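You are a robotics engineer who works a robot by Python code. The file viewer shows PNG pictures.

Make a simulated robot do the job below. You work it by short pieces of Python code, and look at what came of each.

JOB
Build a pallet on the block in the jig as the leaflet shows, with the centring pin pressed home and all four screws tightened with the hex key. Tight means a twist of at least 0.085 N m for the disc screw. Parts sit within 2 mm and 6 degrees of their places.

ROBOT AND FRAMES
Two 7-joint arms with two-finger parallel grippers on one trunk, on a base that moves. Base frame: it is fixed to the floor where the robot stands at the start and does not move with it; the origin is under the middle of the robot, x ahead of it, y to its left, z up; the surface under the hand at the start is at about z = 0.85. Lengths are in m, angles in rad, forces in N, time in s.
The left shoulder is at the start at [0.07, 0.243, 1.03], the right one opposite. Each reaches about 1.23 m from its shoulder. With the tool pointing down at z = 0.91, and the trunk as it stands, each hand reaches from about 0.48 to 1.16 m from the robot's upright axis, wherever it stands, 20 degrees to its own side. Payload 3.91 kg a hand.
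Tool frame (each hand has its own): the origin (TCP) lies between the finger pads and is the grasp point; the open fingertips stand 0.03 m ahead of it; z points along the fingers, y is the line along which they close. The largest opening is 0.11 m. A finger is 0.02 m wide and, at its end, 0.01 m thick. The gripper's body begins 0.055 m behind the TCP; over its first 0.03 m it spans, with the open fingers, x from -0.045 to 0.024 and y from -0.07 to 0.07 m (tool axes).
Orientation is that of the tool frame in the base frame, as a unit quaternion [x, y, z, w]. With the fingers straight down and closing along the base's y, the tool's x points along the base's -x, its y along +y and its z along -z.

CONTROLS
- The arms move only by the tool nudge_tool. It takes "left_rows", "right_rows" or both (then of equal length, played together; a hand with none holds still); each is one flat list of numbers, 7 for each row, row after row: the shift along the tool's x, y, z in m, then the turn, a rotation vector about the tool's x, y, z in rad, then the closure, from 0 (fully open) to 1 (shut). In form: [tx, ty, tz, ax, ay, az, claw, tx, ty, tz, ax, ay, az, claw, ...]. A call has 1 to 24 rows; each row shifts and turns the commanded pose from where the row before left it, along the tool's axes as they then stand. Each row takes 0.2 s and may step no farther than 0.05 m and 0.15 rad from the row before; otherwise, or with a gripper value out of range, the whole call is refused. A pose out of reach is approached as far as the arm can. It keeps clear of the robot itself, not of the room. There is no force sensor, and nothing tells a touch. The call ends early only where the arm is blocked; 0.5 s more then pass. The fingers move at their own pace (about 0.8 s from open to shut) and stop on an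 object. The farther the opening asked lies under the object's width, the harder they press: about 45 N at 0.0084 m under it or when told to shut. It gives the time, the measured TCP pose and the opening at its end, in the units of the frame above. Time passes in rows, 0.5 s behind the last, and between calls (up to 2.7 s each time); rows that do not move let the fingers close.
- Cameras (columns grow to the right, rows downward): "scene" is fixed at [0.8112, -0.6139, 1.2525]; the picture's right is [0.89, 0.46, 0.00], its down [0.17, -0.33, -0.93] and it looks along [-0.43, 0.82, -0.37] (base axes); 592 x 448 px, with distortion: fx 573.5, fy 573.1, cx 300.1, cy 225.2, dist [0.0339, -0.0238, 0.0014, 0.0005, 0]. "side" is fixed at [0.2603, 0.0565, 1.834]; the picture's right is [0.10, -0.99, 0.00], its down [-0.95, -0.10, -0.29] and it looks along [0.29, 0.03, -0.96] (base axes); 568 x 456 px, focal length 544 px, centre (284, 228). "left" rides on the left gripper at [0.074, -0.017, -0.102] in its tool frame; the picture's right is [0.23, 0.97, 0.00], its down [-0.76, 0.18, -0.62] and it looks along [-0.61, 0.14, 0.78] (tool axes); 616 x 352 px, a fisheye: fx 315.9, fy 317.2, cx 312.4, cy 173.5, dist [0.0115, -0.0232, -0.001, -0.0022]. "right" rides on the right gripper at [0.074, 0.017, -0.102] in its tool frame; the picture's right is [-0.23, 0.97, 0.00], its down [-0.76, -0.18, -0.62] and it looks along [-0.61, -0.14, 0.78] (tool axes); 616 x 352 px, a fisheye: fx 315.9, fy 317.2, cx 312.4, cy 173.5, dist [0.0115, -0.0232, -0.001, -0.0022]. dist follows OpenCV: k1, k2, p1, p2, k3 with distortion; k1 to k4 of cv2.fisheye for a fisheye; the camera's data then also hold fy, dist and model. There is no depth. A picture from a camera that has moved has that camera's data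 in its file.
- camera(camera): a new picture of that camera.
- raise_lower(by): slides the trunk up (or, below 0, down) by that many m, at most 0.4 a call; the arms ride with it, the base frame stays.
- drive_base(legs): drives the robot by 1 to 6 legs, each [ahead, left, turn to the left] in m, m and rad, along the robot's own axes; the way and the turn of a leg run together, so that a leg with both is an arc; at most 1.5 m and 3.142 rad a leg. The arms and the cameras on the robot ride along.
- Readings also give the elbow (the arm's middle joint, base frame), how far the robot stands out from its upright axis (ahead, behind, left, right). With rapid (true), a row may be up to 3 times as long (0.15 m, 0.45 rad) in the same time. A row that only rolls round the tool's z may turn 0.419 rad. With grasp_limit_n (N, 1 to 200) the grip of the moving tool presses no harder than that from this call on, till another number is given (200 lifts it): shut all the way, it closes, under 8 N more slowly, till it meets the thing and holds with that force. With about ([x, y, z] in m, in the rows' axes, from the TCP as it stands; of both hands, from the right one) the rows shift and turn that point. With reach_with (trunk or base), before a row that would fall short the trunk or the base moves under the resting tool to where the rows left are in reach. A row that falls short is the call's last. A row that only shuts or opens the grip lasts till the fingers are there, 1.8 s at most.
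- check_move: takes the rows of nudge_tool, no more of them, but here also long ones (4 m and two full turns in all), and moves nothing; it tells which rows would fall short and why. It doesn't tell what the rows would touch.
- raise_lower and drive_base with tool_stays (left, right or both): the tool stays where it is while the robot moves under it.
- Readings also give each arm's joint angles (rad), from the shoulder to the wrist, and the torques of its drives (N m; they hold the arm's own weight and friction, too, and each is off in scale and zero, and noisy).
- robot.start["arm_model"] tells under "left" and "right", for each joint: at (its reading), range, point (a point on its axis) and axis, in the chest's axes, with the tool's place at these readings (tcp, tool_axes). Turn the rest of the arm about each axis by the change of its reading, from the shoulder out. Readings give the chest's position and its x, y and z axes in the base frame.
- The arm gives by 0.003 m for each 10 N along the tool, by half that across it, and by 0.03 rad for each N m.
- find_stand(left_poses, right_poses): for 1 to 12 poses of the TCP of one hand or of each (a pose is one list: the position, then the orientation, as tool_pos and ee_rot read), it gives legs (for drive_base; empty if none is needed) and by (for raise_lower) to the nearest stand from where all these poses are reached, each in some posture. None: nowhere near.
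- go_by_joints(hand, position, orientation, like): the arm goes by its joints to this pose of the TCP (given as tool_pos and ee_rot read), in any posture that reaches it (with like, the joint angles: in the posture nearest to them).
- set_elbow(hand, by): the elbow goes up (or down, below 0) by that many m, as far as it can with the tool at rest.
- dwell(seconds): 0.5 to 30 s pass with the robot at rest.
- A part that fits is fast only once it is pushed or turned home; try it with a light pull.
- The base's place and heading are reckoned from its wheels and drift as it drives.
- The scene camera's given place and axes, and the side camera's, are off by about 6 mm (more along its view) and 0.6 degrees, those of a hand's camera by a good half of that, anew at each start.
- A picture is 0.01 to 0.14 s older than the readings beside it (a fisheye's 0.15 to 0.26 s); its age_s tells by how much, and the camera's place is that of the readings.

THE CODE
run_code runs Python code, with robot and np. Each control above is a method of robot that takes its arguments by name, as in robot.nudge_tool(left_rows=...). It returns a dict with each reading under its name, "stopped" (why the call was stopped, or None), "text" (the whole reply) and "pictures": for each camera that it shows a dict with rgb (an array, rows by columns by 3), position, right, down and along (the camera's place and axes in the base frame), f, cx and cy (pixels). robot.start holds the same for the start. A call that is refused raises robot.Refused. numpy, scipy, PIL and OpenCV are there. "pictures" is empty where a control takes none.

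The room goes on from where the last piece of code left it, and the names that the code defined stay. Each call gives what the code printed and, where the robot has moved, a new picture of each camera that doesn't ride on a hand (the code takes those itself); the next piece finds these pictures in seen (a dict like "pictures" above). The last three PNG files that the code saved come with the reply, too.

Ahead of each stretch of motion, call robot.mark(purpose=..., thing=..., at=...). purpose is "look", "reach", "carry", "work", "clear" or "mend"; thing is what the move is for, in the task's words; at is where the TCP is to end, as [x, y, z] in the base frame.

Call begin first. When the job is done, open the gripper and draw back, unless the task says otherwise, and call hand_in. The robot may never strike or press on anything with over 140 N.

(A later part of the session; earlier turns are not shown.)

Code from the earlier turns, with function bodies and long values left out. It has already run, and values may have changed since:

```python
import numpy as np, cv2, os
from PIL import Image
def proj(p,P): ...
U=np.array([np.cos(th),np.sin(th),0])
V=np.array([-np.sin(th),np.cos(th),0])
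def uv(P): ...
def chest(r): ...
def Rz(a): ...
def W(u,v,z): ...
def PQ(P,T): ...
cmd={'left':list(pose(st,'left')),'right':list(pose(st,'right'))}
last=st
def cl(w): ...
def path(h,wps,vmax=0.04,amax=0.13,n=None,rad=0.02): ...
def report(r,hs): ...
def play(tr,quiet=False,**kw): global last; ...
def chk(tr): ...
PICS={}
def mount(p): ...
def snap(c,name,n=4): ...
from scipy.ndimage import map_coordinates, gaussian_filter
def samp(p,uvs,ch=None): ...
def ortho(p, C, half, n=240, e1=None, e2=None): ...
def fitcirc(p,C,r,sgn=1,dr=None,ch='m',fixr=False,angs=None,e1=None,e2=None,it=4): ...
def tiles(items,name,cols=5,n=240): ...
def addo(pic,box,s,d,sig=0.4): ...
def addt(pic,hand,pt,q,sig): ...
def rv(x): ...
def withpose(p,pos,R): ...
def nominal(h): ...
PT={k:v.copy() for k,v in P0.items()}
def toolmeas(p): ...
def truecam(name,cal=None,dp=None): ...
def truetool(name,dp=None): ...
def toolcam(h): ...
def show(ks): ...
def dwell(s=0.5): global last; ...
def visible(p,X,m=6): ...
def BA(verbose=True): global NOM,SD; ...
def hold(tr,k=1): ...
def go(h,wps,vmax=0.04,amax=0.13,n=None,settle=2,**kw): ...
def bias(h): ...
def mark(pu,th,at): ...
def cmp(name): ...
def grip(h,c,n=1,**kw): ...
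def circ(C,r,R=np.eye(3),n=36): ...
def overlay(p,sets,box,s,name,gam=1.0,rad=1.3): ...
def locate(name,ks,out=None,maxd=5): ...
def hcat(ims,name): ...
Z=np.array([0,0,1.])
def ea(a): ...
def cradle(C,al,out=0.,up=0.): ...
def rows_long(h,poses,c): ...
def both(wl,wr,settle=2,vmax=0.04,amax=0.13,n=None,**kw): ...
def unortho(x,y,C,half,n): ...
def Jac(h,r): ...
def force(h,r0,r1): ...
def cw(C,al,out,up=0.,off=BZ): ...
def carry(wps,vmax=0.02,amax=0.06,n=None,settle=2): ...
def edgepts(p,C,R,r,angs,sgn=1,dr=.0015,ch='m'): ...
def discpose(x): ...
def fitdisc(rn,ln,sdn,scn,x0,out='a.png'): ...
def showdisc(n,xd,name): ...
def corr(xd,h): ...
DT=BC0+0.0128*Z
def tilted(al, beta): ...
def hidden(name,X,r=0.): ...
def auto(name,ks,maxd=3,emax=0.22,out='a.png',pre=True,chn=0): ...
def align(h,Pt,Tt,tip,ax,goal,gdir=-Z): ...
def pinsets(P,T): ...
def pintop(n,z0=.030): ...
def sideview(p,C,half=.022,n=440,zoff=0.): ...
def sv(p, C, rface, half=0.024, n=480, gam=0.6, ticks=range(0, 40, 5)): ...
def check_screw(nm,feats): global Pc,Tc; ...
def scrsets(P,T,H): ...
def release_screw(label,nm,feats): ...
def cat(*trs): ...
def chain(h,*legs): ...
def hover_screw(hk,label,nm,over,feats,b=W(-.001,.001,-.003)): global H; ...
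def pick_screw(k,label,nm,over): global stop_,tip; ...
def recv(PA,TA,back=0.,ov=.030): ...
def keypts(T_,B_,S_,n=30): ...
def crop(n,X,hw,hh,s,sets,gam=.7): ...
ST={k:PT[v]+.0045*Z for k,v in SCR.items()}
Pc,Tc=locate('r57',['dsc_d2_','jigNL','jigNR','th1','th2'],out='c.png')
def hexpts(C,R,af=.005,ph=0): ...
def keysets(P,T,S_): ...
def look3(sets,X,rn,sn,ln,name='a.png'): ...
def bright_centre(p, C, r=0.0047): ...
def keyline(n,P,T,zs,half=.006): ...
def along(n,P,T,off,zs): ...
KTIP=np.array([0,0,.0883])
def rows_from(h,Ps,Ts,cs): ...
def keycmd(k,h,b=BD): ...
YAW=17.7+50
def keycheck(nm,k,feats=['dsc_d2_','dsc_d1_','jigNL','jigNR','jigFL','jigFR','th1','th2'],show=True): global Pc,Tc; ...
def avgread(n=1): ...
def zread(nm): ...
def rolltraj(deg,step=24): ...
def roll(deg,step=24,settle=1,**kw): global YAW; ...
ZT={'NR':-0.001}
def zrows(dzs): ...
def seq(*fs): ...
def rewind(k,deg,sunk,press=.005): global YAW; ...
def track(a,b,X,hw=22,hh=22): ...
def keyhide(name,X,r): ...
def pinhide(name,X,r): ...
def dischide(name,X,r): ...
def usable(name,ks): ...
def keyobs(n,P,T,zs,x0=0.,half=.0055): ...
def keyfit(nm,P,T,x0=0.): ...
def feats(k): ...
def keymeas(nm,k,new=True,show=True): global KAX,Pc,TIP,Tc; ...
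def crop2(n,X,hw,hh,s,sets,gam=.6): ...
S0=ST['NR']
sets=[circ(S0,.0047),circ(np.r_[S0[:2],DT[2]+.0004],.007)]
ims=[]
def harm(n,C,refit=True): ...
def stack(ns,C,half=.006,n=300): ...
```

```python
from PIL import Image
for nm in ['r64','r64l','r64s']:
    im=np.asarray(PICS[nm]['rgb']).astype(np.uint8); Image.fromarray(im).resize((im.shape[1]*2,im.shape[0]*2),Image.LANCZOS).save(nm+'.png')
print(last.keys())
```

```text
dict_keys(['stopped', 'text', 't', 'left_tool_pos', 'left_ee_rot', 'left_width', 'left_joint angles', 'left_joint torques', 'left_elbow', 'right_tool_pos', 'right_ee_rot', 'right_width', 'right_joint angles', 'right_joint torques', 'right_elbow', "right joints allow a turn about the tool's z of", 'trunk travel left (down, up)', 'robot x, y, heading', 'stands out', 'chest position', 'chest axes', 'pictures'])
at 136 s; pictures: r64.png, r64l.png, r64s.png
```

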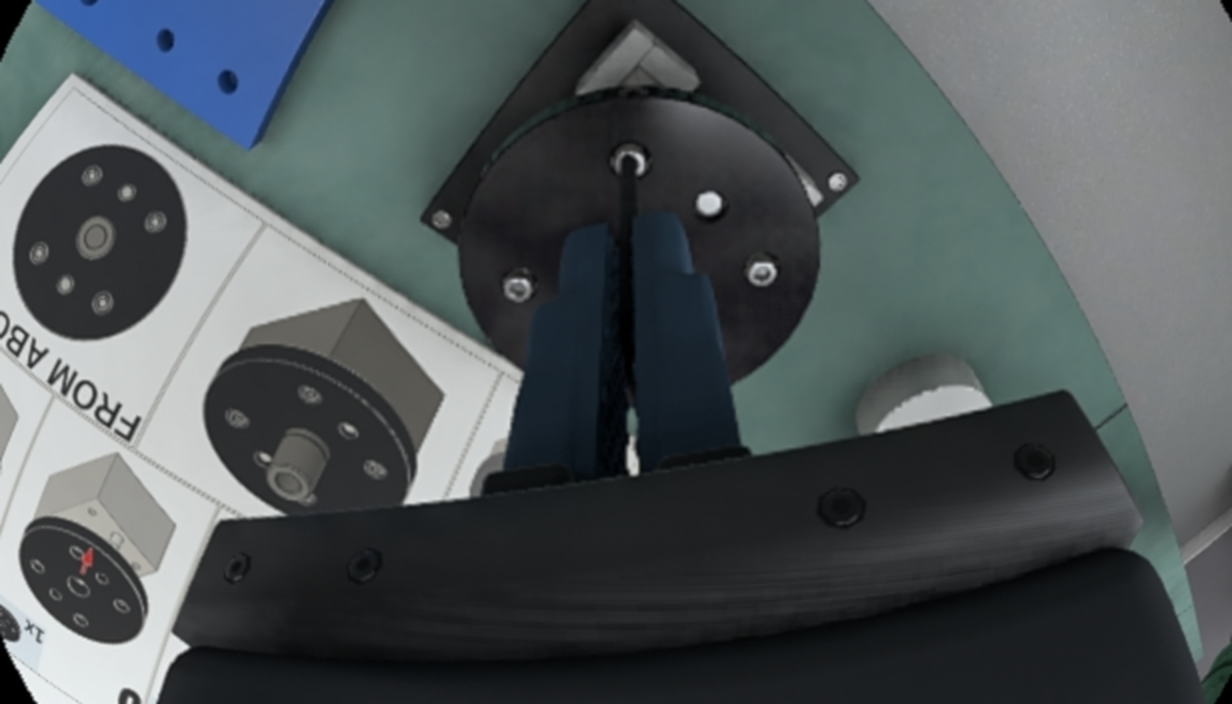

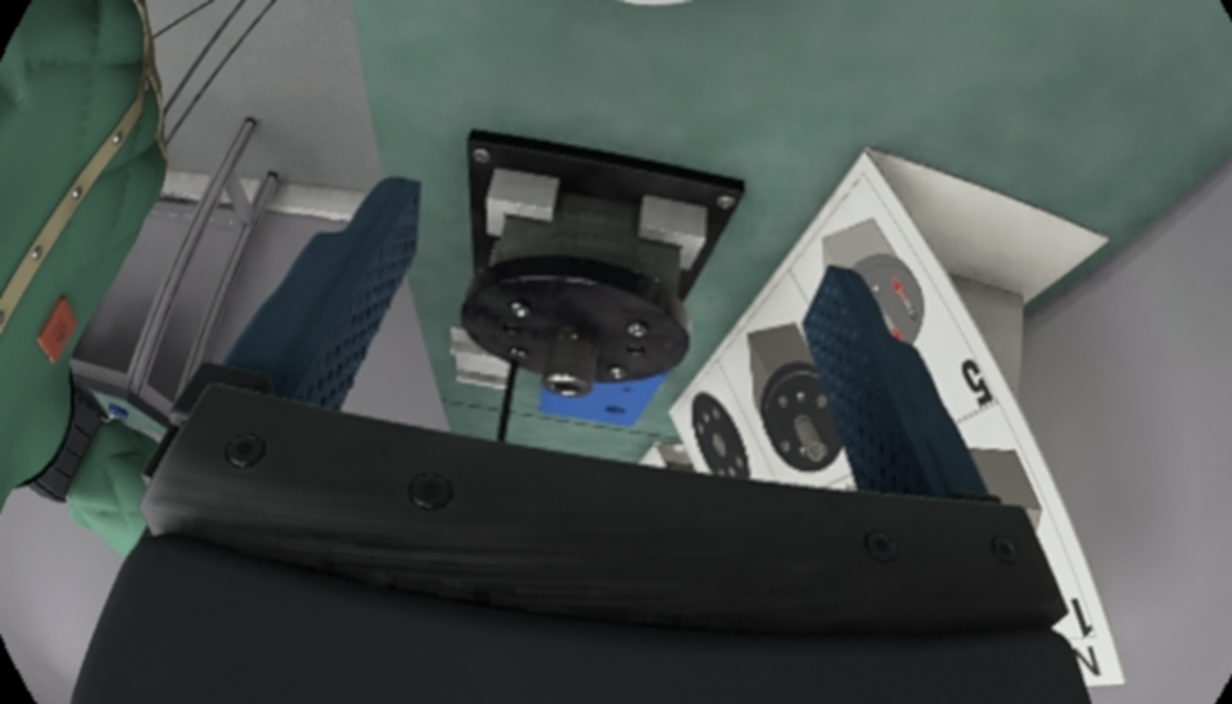

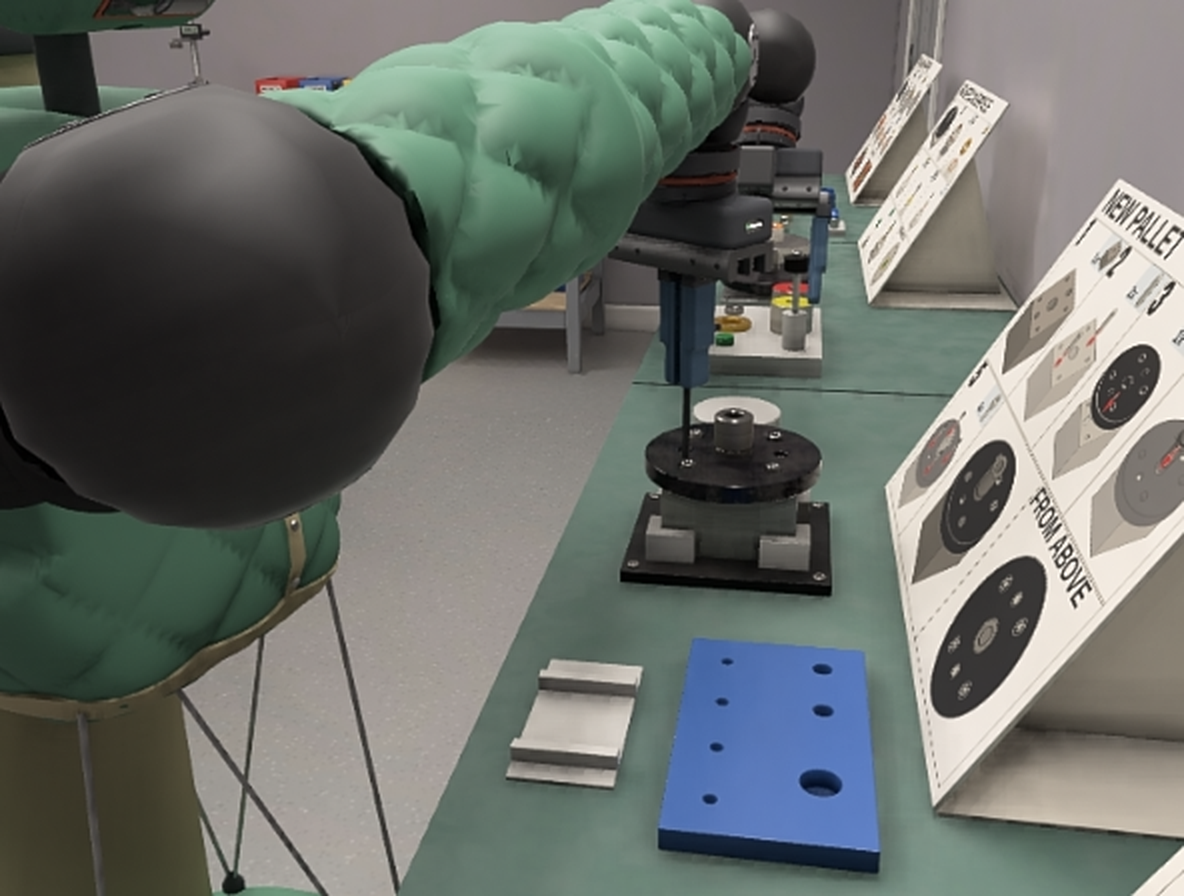

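```python
KTIP=np.array([0,0,.0873]); ZT['NR']=-.0008
P0,T0=cmd['right']
mark('work','near-right screw',P0+W(.002,.002,-.0075))
def nud(d,n=2,settle=2,**kw):
    P,T=cmd['right']; f=np.arange(1,n+1)/n
    return play(hold({'right':(np.array([P+d*x for x in f]),np.array([T]*n),np.ones(n))},settle) if settle else {'right':(np.array([P+d*x for x in f]),np.array([T]*n),np.ones(n))},**kw)
r_free=nud(W(.002,.002,-.002))
e=keymeas('r65','NR')
```

```text
right uvz [ 0.522  -0.0527  1.0196] err mm [ 0.1 -0.7  0.5] rot err deg [ 0.11 -0.35  0.02] w 0.0044 q [ 1.84  0.35 -1.44  2.1  -1.25  1.63 -2.6 ] tq [38.84, 0.3, 23.39, -4.14, -0.15, 0.13, -0.08]
located r65 ['hFR', 'hNL', 'dwN', 'th1', 'th2', 'jigFR', 'jigNL'] res 1.0 dp [-0.33 -0.58  0.56 -1.48  1.67 -1.2 ]
r65 tip in tool [ 0.6  -0.07] lean deg [ 0.44 -0.1 ] 37 | tip-screw [ 0.63 -0.22  1.3 ] | axis-screw [0.94 0.3  1.3 ] | cmd-true [-0.07  1.06 -1.41]
at 137 s; pictures: scene, side, a.png
```

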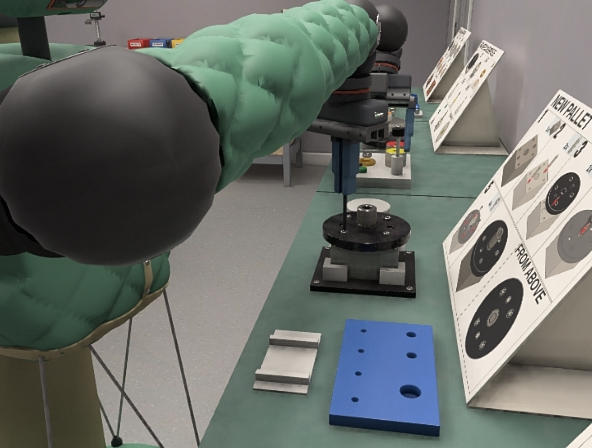

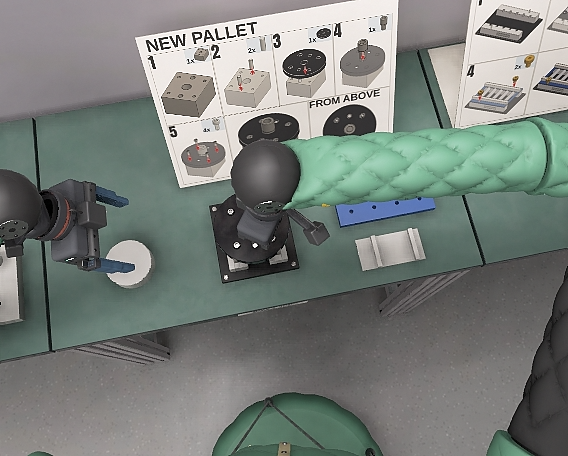

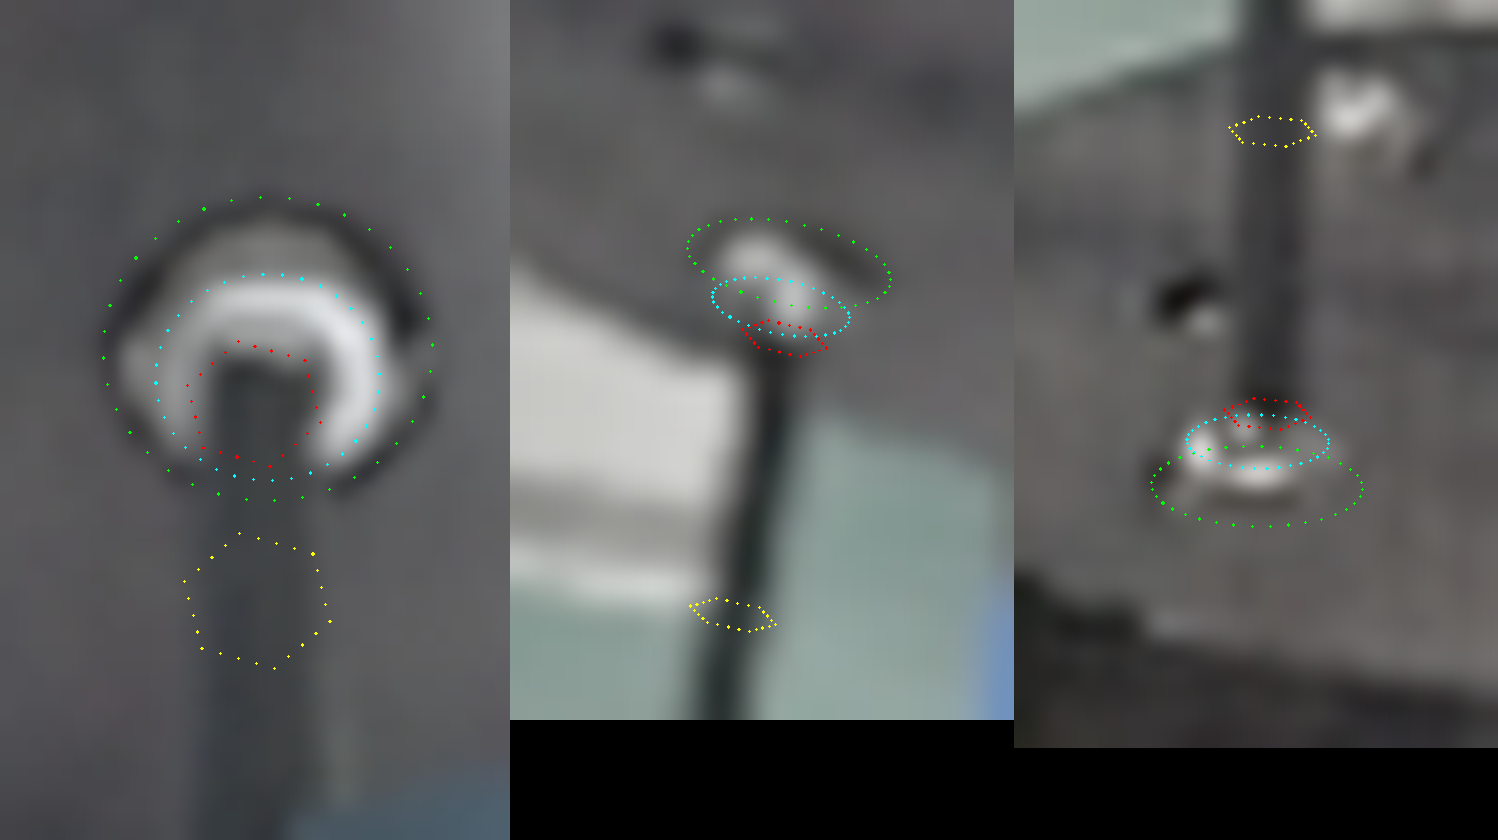

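```python
print(uv(cmd['right'][0]))
P0=cmd['right'][0].copy()
tr=(np.array([P0+W(-.0005,.0002,-.0012),P0+W(-.0006,.0002,-.003),P0+W(-.0008,.0001,-.0045),P0+W(-.0009,0,-.0057)]),np.array([cmd['right'][1]]*4),np.ones(4))
r1=play(hold({'right':tr},2))
print('force',force('right',r_free,r1))
e=keymeas('r66','NR')
X=Pc+Tc@np.array([0,0,.02])
print('fingers moved',track('r65s','r66s',X), 'cmd', uv(cmd['right'][0]-P0)*1e3)
```

```text
[[ 0.5219 -0.052   1.0191]]
right uvz [ 0.5202 -0.0531  1.0175] err mm [-0.8 -1.1  4.1] rot err deg [-0.08 -0.48  0.08] w 0.0044 q [ 1.84  0.35 -1.44  2.1  -1.26  1.63 -2.6 ] tq [34.32, -0.92, 18.56, -3.32, 0.63, -0.14, -0.16]
force [  1.9   1.2 -10.5]
located r66 ['hFR', 'hNL', 'dwN', 'th1', 'th2', 'jigFR', 'jigNL'] res 0.7 dp [ 0.    0.29  0.17 -0.24  0.14 -1.69]
r66 tip in tool [ 0.67 -0.33] lean deg [ 0.29 -0.26] 38 | tip-screw [ 0.13 -0.24 -1.58] | axis-screw [ 0.27  0.49 -1.58] | cmd-true [ 0.05  0.69 -4.22]
fingers moved (array([-0.71, -0.34]), 0.987) cmd [[-0.9 -0.  -5.7]]
at 138 s; pictures: scene, side, a.png
```

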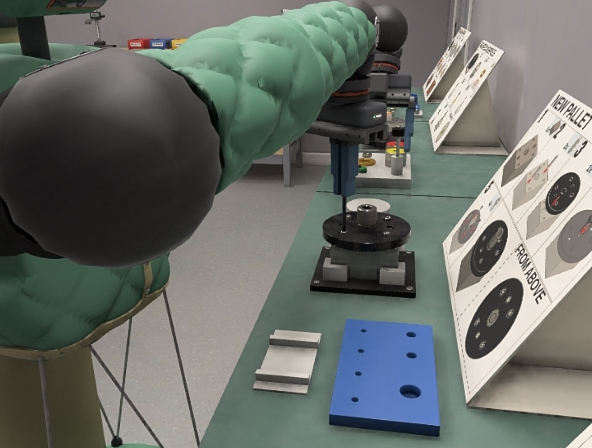

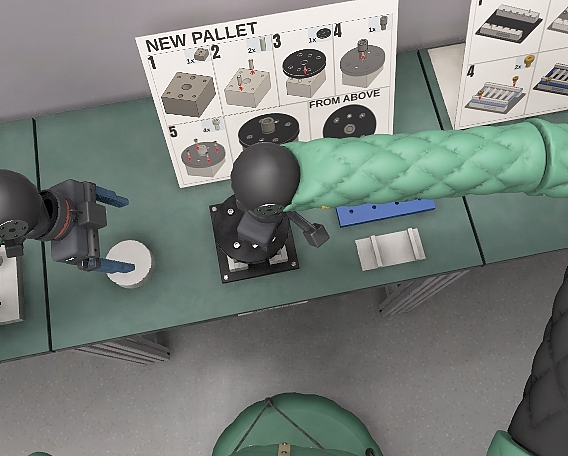

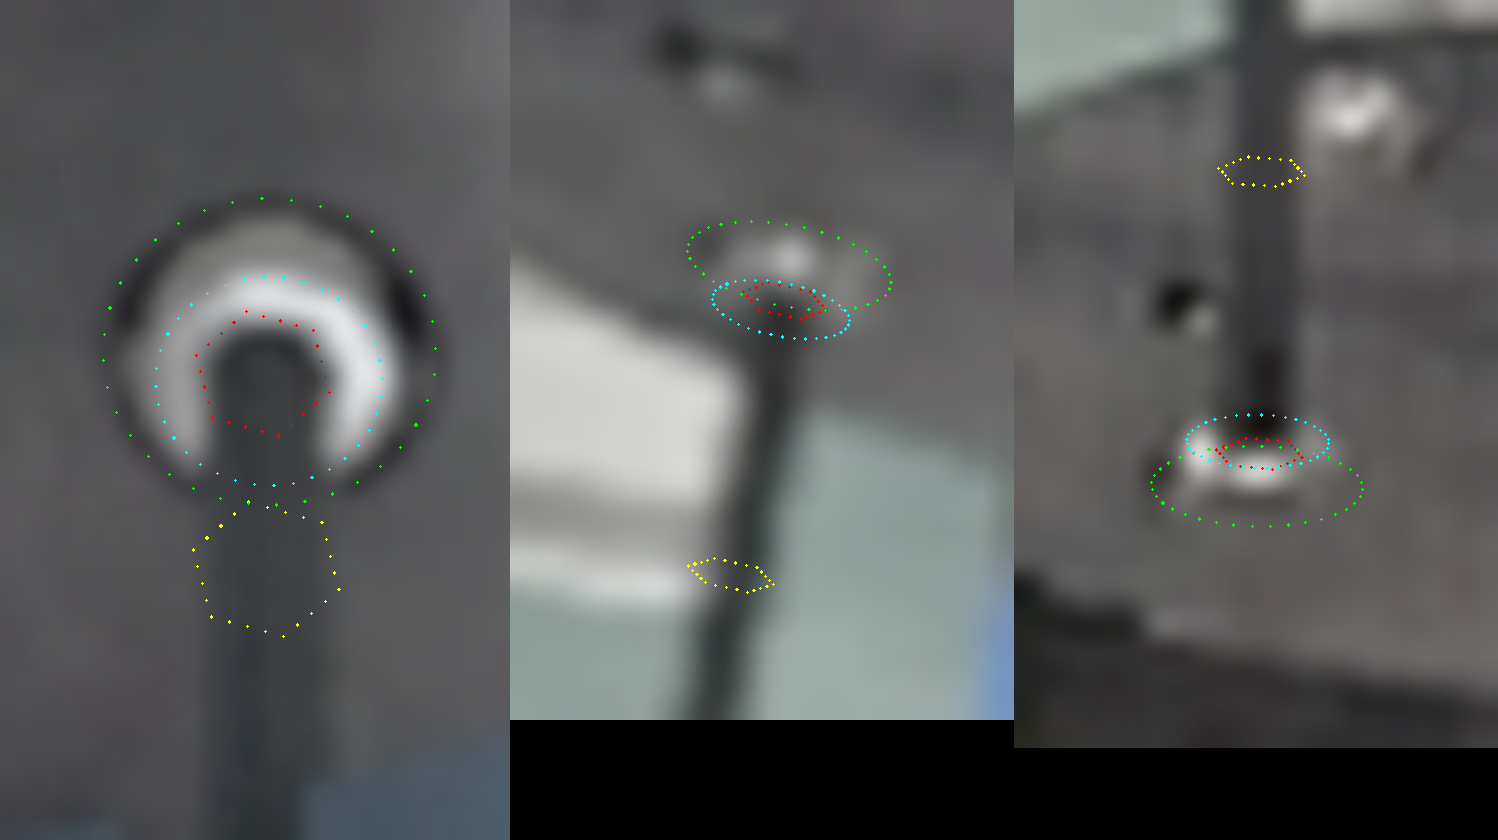

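```python
def helix(deg,dz,lat=None):
    """rows: lists of cumulative turn (deg) and cumulative dz; lat: cumulative lateral shift"""
    global YAW
    P,T=cmd['right']; n=len(deg)
    L=np.zeros((n,3)) if lat is None else np.array(lat)
    return np.array([P+d*Z+l for d,l in zip(dz,L)]),np.array([T@Rz(a) for a in deg]),np.ones(n)
def prun(tr,deg,settle=2,**kw):
    global YAW
    r=play(hold({'right':tr},settle) if settle else {'right':tr},**kw); YAW-=deg; return r
dg=[2,8,16,24,32,40,48,56,64,72,80,86,90]
dz=[.0018]+[.0021]*8+[.0015,.0008,.0002,0]
r2=prun(helix(dg,dz),90)
e=keymeas('r67','NR')
```

```text
right uvz [ 0.5211 -0.0528  1.0179] err mm [ 0.1 -0.8  4.5] rot err deg [-0.19 -0.43 -0.28] w 0.0044 q [ 2.    0.35 -1.61  2.1  -1.17  1.47 -1.08] tq [33.13, -1.01, 17.84, -2.98, 0.77, -0.4, -0.05]
located r67 ['hFL', 'hFR', 'jigNR'] res 0.6 dp [ 0.48  0.24  0.09  0.47 -0.48 -0.27]
r67 tip in tool [ 0.92 -0.24] lean deg [ 0.92 -0.2 ] 37 | tip-screw [-0.46 -0.13 -1.53] | axis-screw [ 0.42 -0.49 -1.52] | cmd-true [-0.26  1.47 -4.28]
at 142 s; pictures: scene, side, a.png
```

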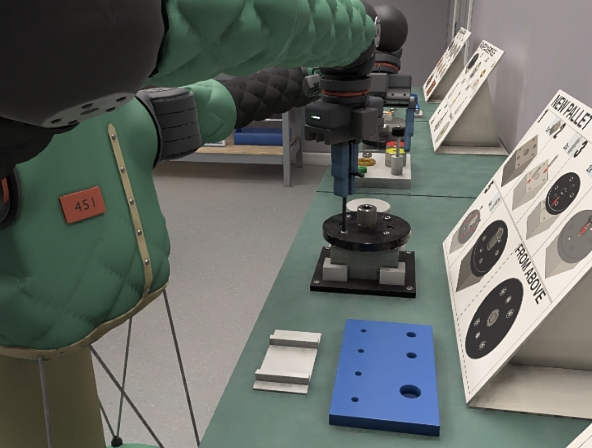

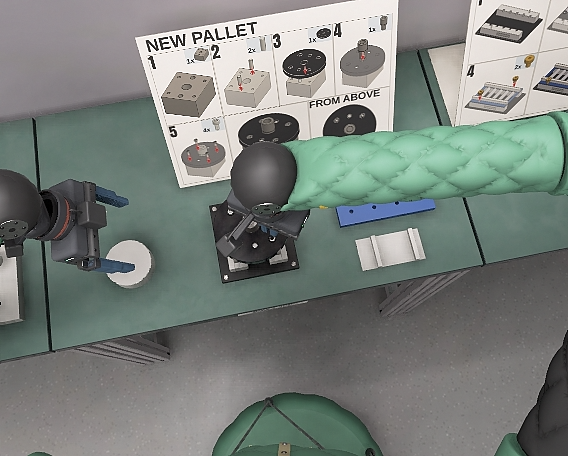

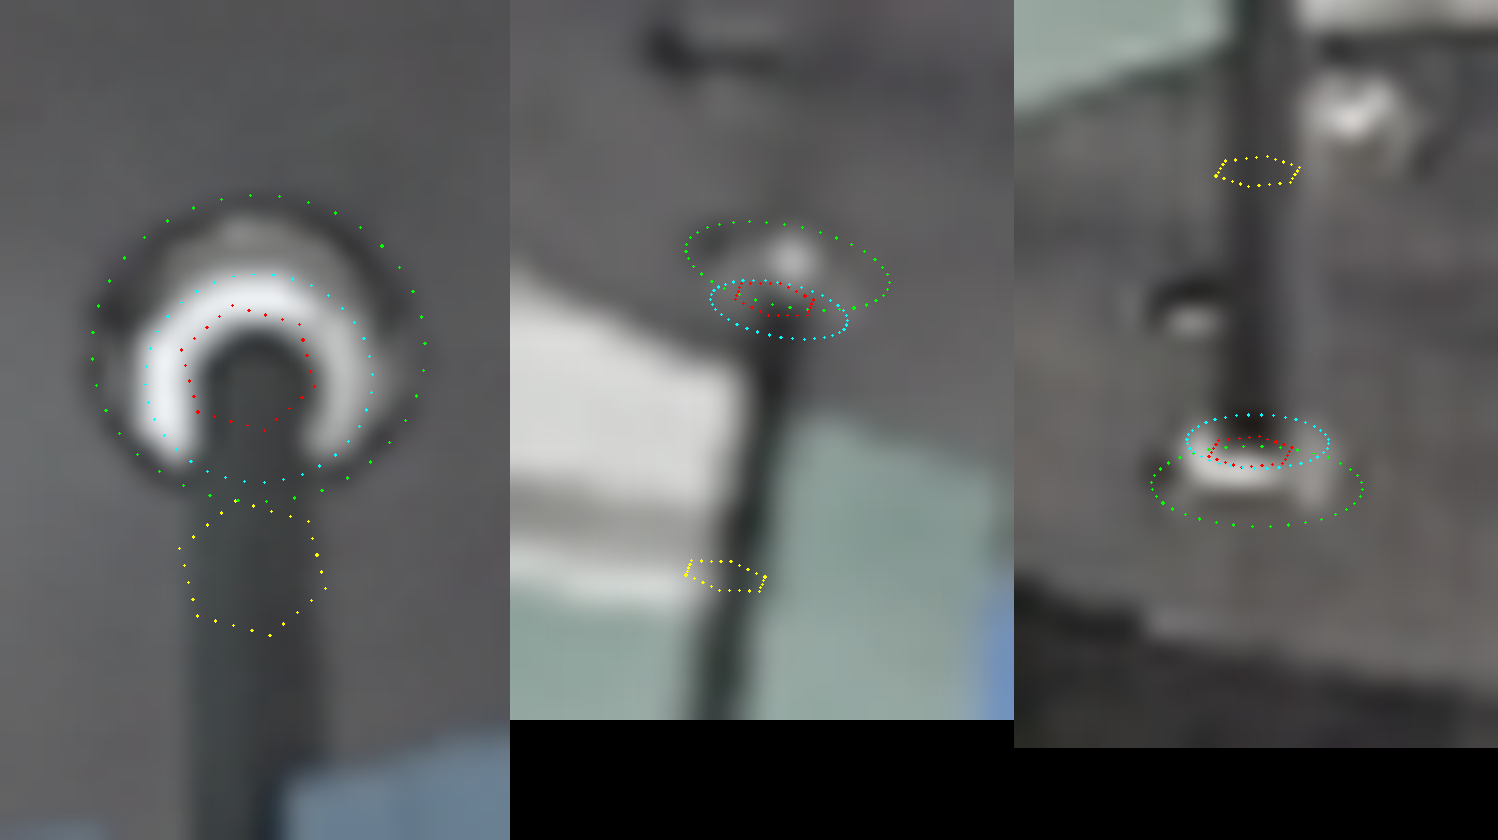

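```python
r3=roll(270,settle=2)
print(last["right joints allow a turn about the tool's z of"])
e=keymeas('r68','NR')
```

```text
right uvz [ 0.5221 -0.054   1.0164] err mm [ 1.1 -2.   3. ] rot err deg [ 0.87 -0.23 -0.33] w 0.0044 q [ 2.78  0.01 -2.35  2.1  -0.36  0.8   2.92] tq [20.96, 7.62, 3.82, -7.35, -0.3, 0.43, -0.15]
[0.524, -6.283]
located r68 ['hFR', 'hNL', 'dwN', 'th1', 'th2', 'jigFR', 'jigNL'] res 1.2 dp [-0.99  0.37  0.19 -3.21 -1.4   1.21]
r68 tip in tool [ 1.88 -0.18] lean deg [ 1.45 -0.05] 38 | tip-screw [ 0.03 -0.29 -2.25] | axis-screw [ 1.03  1.32 -2.22] | cmd-true [-0.6   0.88 -3.57]
at 145 s; pictures: scene, side, a.png
```

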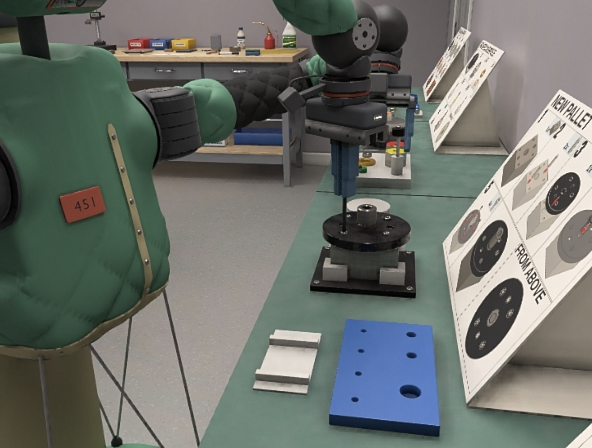

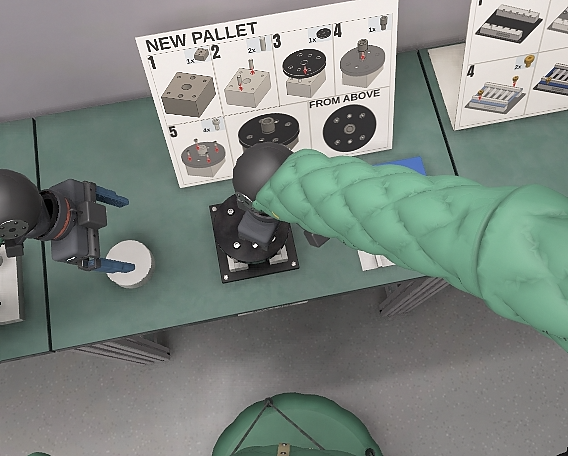

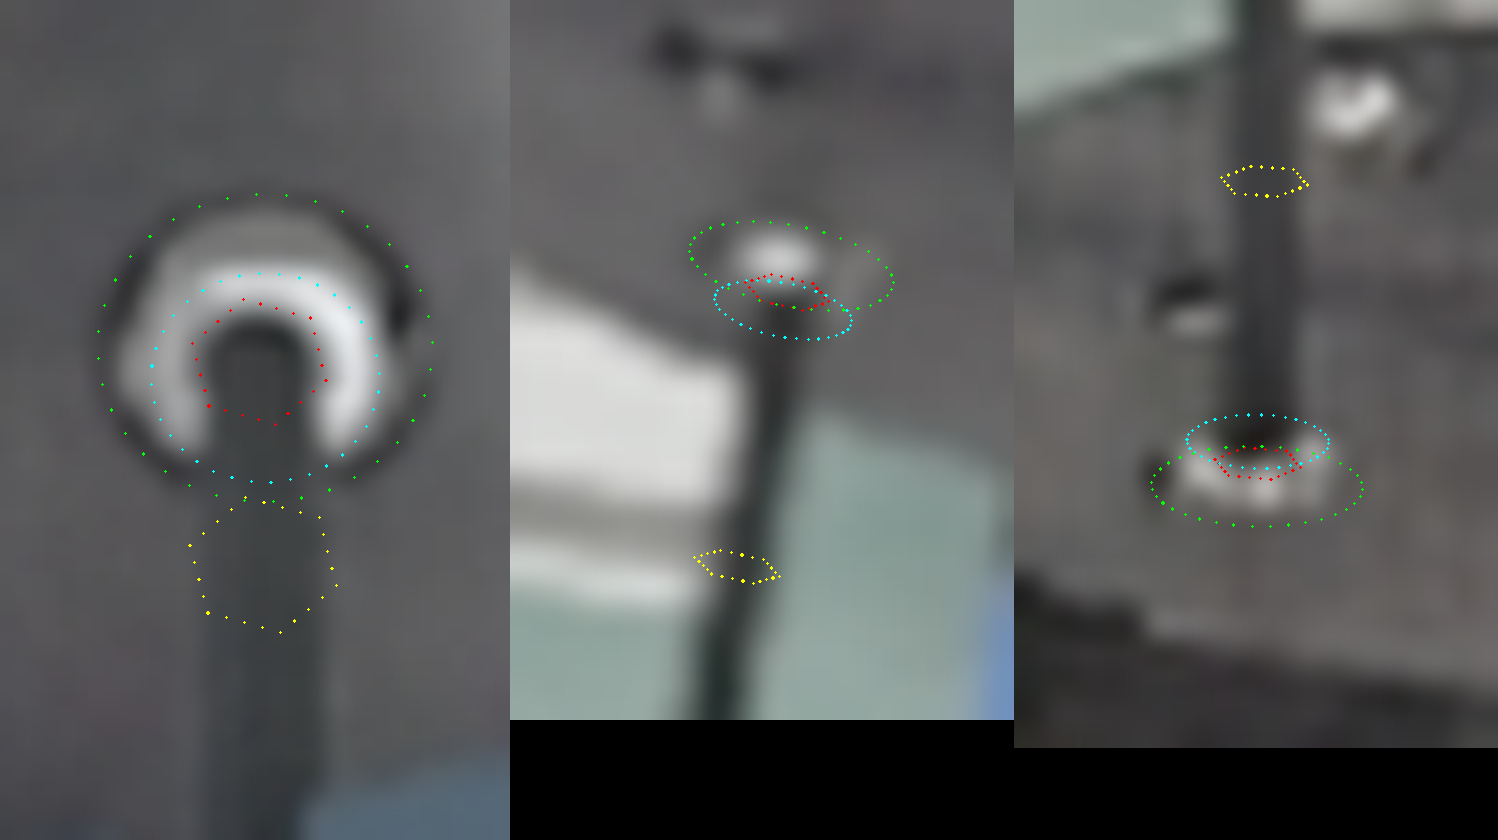

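```python
ZT['NR']=-.0017
print(uv(cmd['right'][0]),YAW)
def rollprof(deg,step=23.9):
    n=max(1,int(np.ceil(abs(deg)/step)))
    while True:
        k=np.arange(1,n+1); v=np.minimum(1,np.minimum(k,n+1-k)/2.); v=v/v.sum()*abs(deg)
        if v.max()<=step: break
        n+=1
    return np.cumsum(v)*np.sign(deg)
def back(deg,Pend,straight=np.zeros(3),lift=.005):
    """centre the hand, lift the key out, roll back by deg and end at the command position Pend"""
    P,T=cmd['right']; a=rollprof(-deg); n=len(a)
    pre=[P+straight] if np.linalg.norm(straight)>3e-4 else []
    P1=P+straight+lift*Z
    Ps=pre+[P+straight+.75*lift*Z,P1]; f=(np.arange(1,n+1)/n)
    Ps+=[P1+(Pend-P1)*x for x in f]
    Ts=[T]*(len(Ps)-n)+[T@Rz(x) for x in a]
    return prun((np.array(Ps),np.array(Ts),np.ones(len(Ps))),-deg)
def hov(k,h,off): return ST[k]+W(off[0]*1e-3,off[1]*1e-3,0)+(h+KTIP[2]-.001)*Z
print(uv(hov('NR',0,(-.7,.9))))
r_free=back(345,hov('NR',0.0,(-.4,1.4)),W(-.0012,-.0016,0),.005)
e=keymeas('r69','NR')
```

```text
[[ 0.521  -0.052   1.0134]] -289.3
[[ 0.5207 -0.0525  1.0182]]
right uvz [ 0.5201 -0.0534  1.0205] err mm [-0.9 -1.3  2.3] rot err deg [ 0.05  0.15 -0.16] w 0.0044 q [ 1.85  0.35 -1.45  2.1  -1.25  1.62 -2.34] tq [38.62, 0.85, 24.08, -4.47, 0.17, 0.1, -0.16]
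located r69 ['hNL', 'dwN', 'th1', 'th2', 'thp', 'jigNL'] res 1.1 dp [-0.39  0.8  -0.67  0.8  -0.71  1.34]
r69 tip in tool [0.28 0.12] lean deg [1.15 0.02] 37 | tip-screw [-1.15  0.69  0.68] | axis-screw [-0.86  0.77  0.68] | cmd-true [ 0.44  0.75 -1.68]
at 149 s; pictures: scene, side, a.png
```

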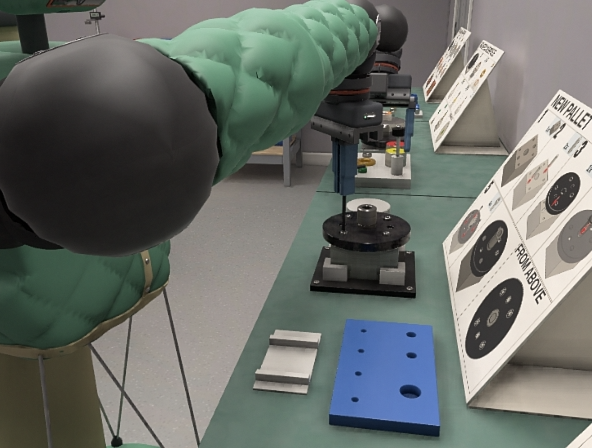

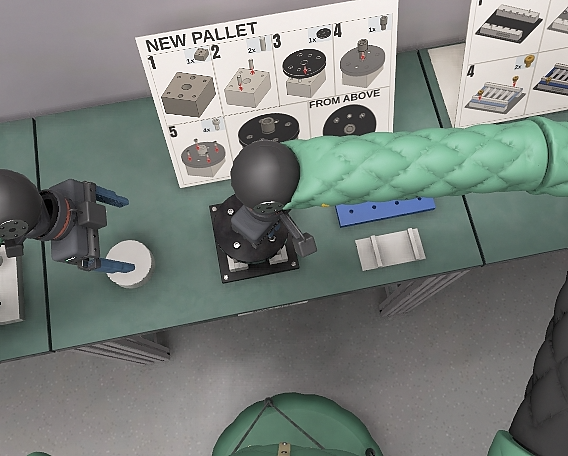

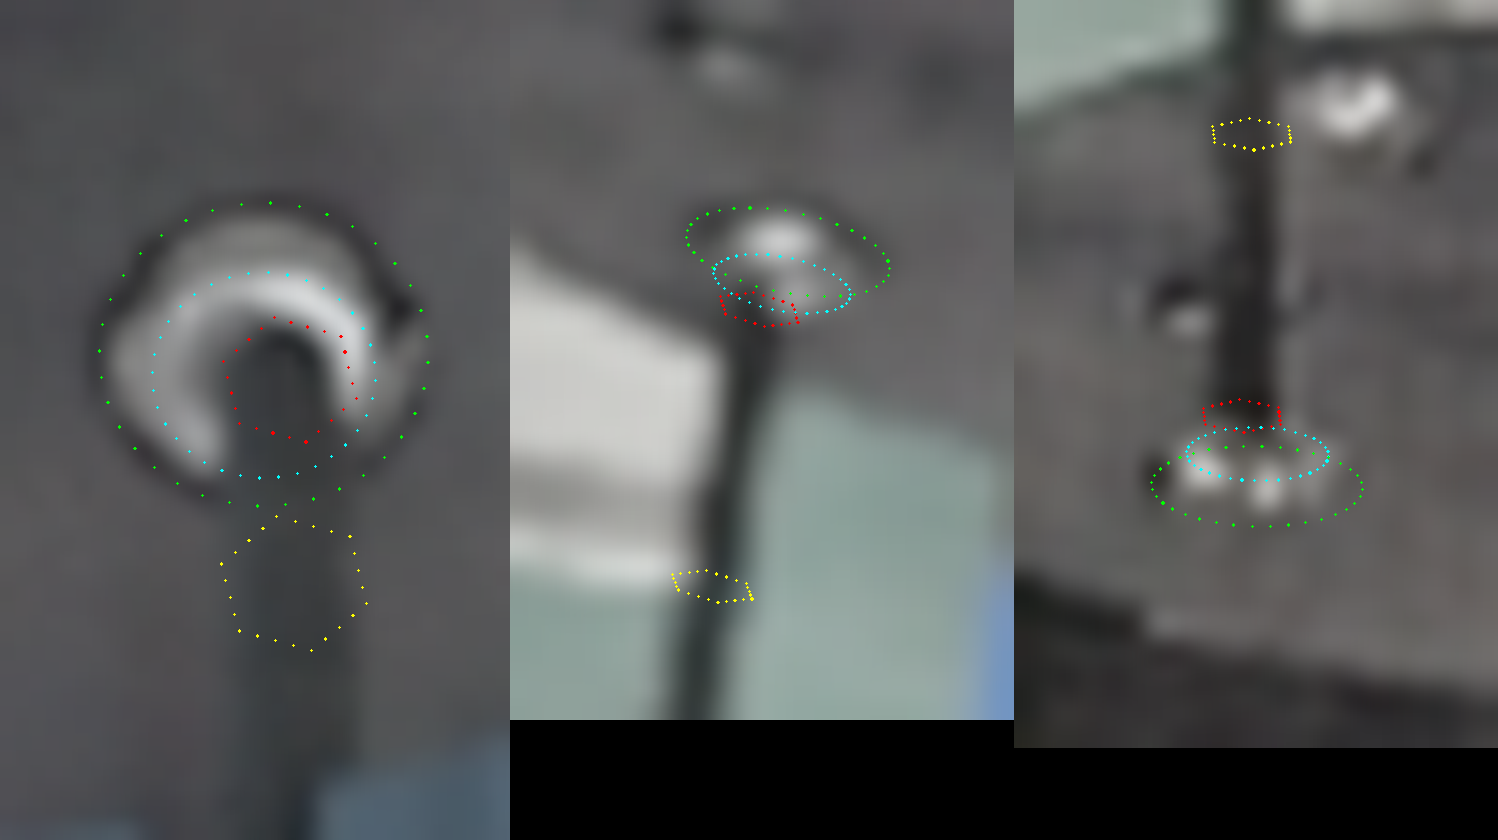

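```python
def enter(lat,dz):
    P0,T0=cmd['right']
    tr=(np.array([P0+lat+.15*dz*Z,P0+lat+.5*dz*Z,P0+lat+.8*dz*Z,P0+lat+dz*Z]),np.array([T0]*4),np.ones(4))
    return play(hold({'right':tr},2))
r1=enter(W(.001,-.0006,0),-.0054)
print('force',force('right',r_free,r1))
e=keymeas('r70','NR')
```

```text
right uvz [ 0.5222 -0.0535  1.0176] err mm [ 0.2 -0.8  4.8] rot err deg [ 0.05  0.15 -0.26] w 0.0044 q [ 1.84  0.35 -1.46  2.1  -1.25  1.62 -2.34] tq [36.37, 1.41, 21.41, -3.83, -0.54, 0.06, -0.19]
force [ 0.2 -2.  -5.2]
located r70 ['hNL', 'dwN', 'th1', 'th2', 'thp', 'jigNL'] res 0.4 dp [-0.    0.17 -0.3   0.35 -0.42  0.06]
r70 tip in tool [ 0.64 -0.04] lean deg [ 0.52 -0.06] 38 | tip-screw [ 0.17 -0.33 -2.15] | axis-screw [ 0.65  0.1  -2.15] | cmd-true [-0.23  0.78 -4.25]
at 151 s; pictures: scene, side, a.png
```

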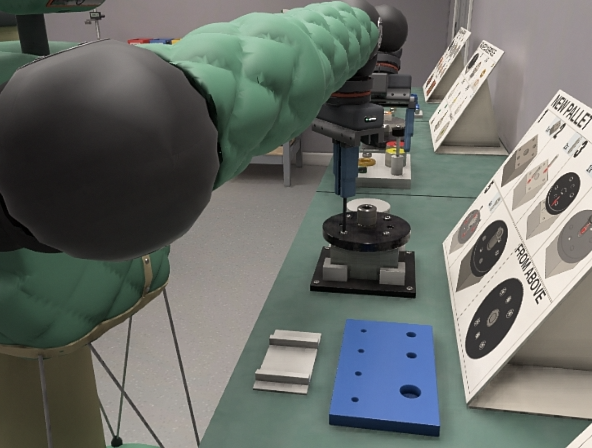

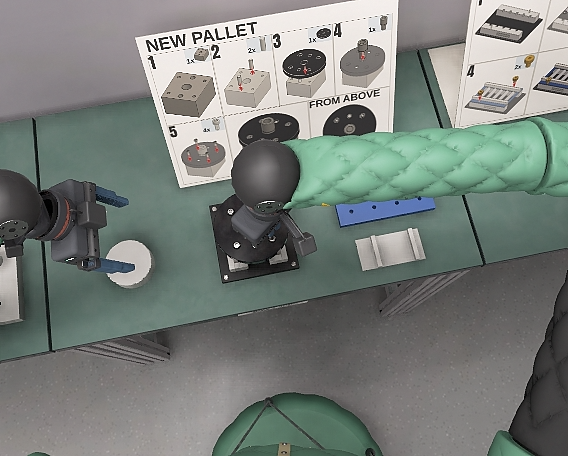

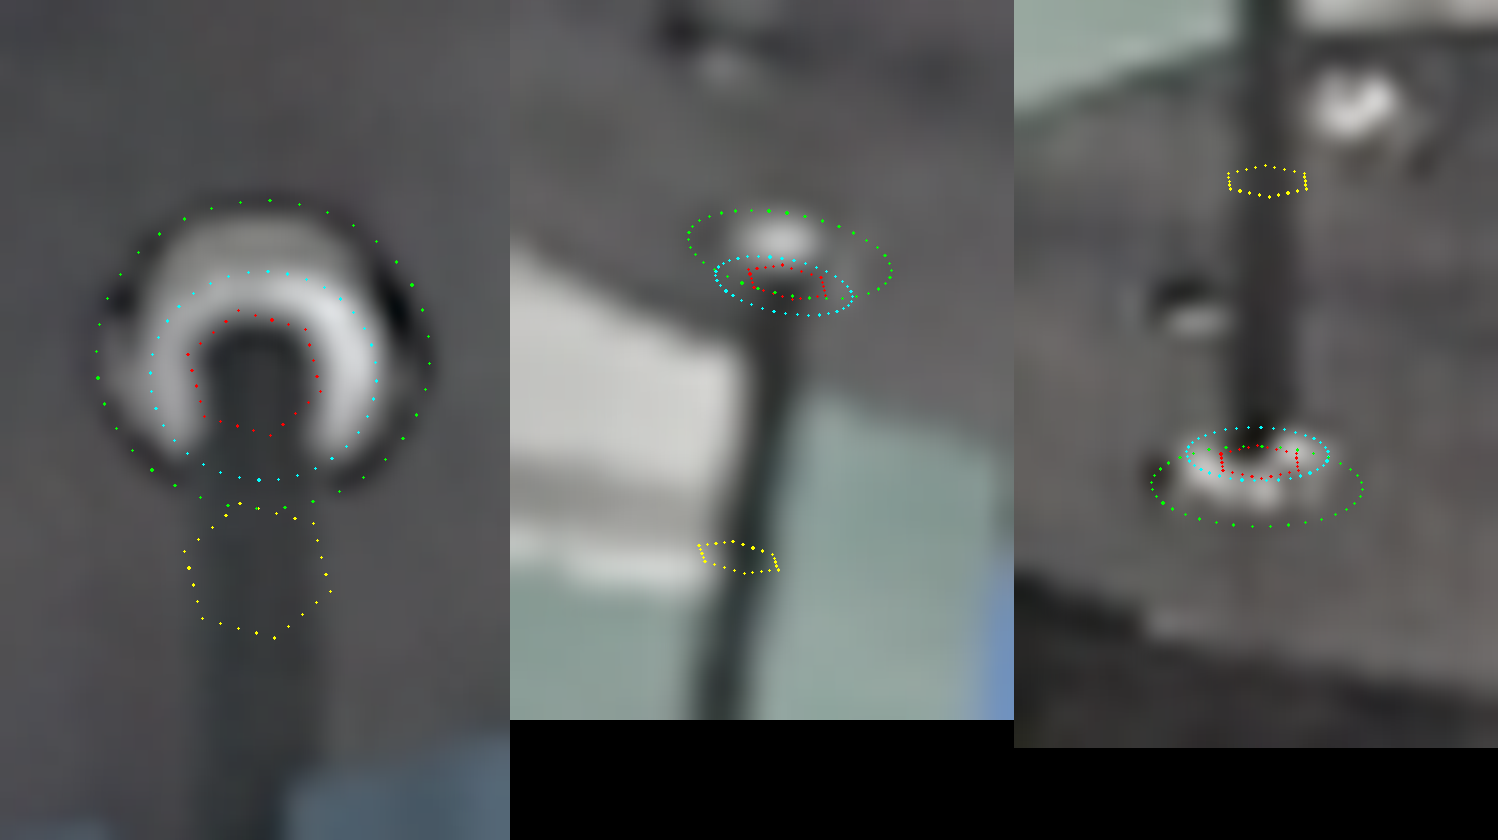

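```python
OFF={'NR':np.array([[-310,-1.4,.1],[-19,-.6,1.3],[56,0,.7],[75,-.5,.8]])}
def off(k,y): o=OFF[k]; return np.array([np.interp(y,o[:,0],o[:,1]),np.interp(y,o[:,0],o[:,2])])
def stroke(k,deg,step=23.9,dz=0.,pitch=.001,settle=2,**kw):
    P,T=cmd['right']; a=rollprof(deg,step); Ps=[]
    for i,x in enumerate(a):
        o=off(k,YAW-x); q=ST[k]+W(o[0]*1e-3,o[1]*1e-3,0); q[2]=P[2]-pitch*x/360+dz*min(1,(i+1)/2); Ps.append(q)
    return prun((np.array(Ps),np.array([T@Rz(x) for x in a]),np.ones(len(a))),deg,settle,**kw)
r3=stroke('NR',350,dz=.0004)
ZT['NR']=-.0027
e=keymeas('r71','NR')
```

```text
right uvz [ 0.5198 -0.0538  1.013 ] err mm [-0.3 -0.5  0.8] rot err deg [ 0.48 -0.1  -0.35] w 0.0044 q [ 2.77  0.02 -2.35  2.1  -0.38  0.8   3.02] tq [25.35, 8.9, 5.06, -9.5, -0.33, 0.76, -0.01]
located r71 ['hNL', 'dwN', 'th1', 'th2', 'thp', 'jigNL'] res 0.8 dp [ 0.9   0.24  0.25 -1.83 -2.49 -0.27]
r71 tip in tool [ 0.25 -0.14] lean deg [ 0.48 -0.19] 38 | tip-screw [ 0.14 -0.17 -5.67] | axis-screw [ 0.2   0.11 -5.67] | cmd-true [-1.01  0.52 -1.3 ]
at 154 s; pictures: scene, side, a.png
```

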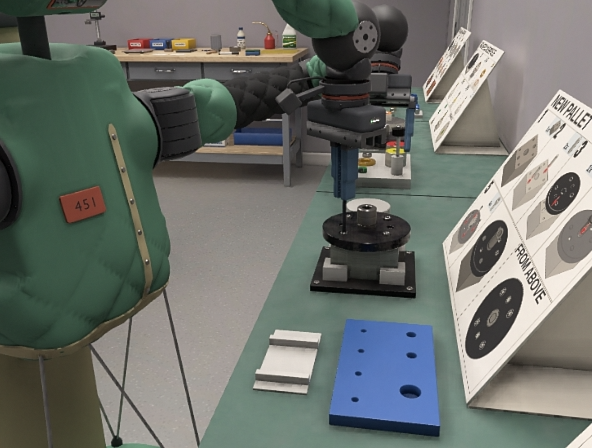

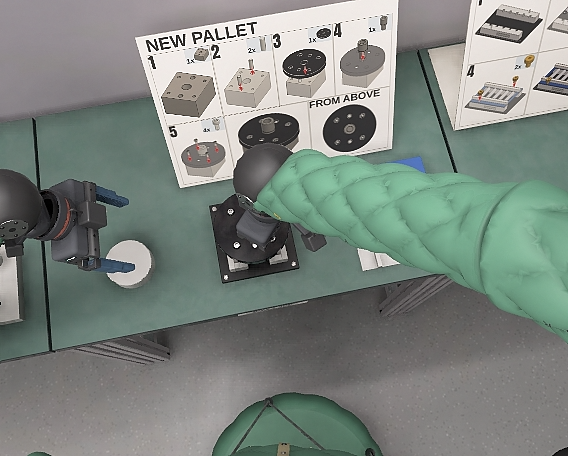

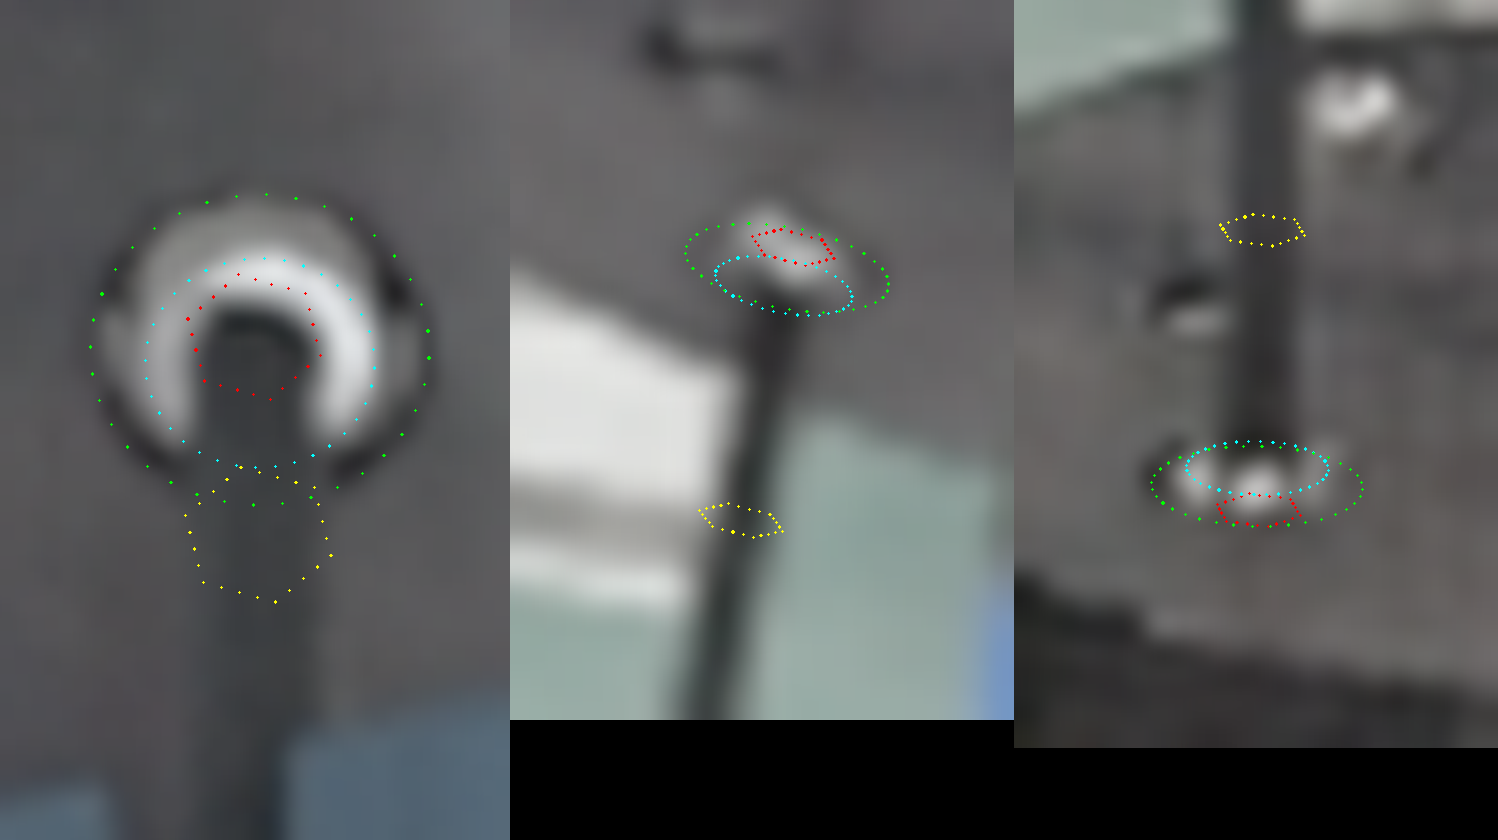

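```python
ZT['NR']=-.0028
r_free=back(363,hov('NR',-.0015,(.1,.9)),np.zeros(3),.0056)
e=keymeas('r72','NR')
```

```text
right uvz [ 0.5215 -0.0524  1.0174] err mm [0.  0.1 0.7] rot err deg [-0.22 -0.29 -0.05] w 0.0044 q [ 1.81  0.34 -1.42  2.1  -1.27  1.65 -2.55] tq [39.01, 1.02, 22.91, -3.64, 0.05, 0.02, -0.12]
located r72 ['hNL', 'dwN', 'th1', 'th2', 'jigNL'] res 0.8 dp [  0.75  -0.2   -0.63   2.39   4.59 -11.03]
r72 tip in tool [0.28 0.16] lean deg [-0.38  0.09] 37 | tip-screw [ 0.07  0.41 -2.74] | axis-screw [ 0.37  0.52 -2.74] | cmd-true [-0.33  0.31  0.24]
at 159 s; pictures: scene, side, a.png
```

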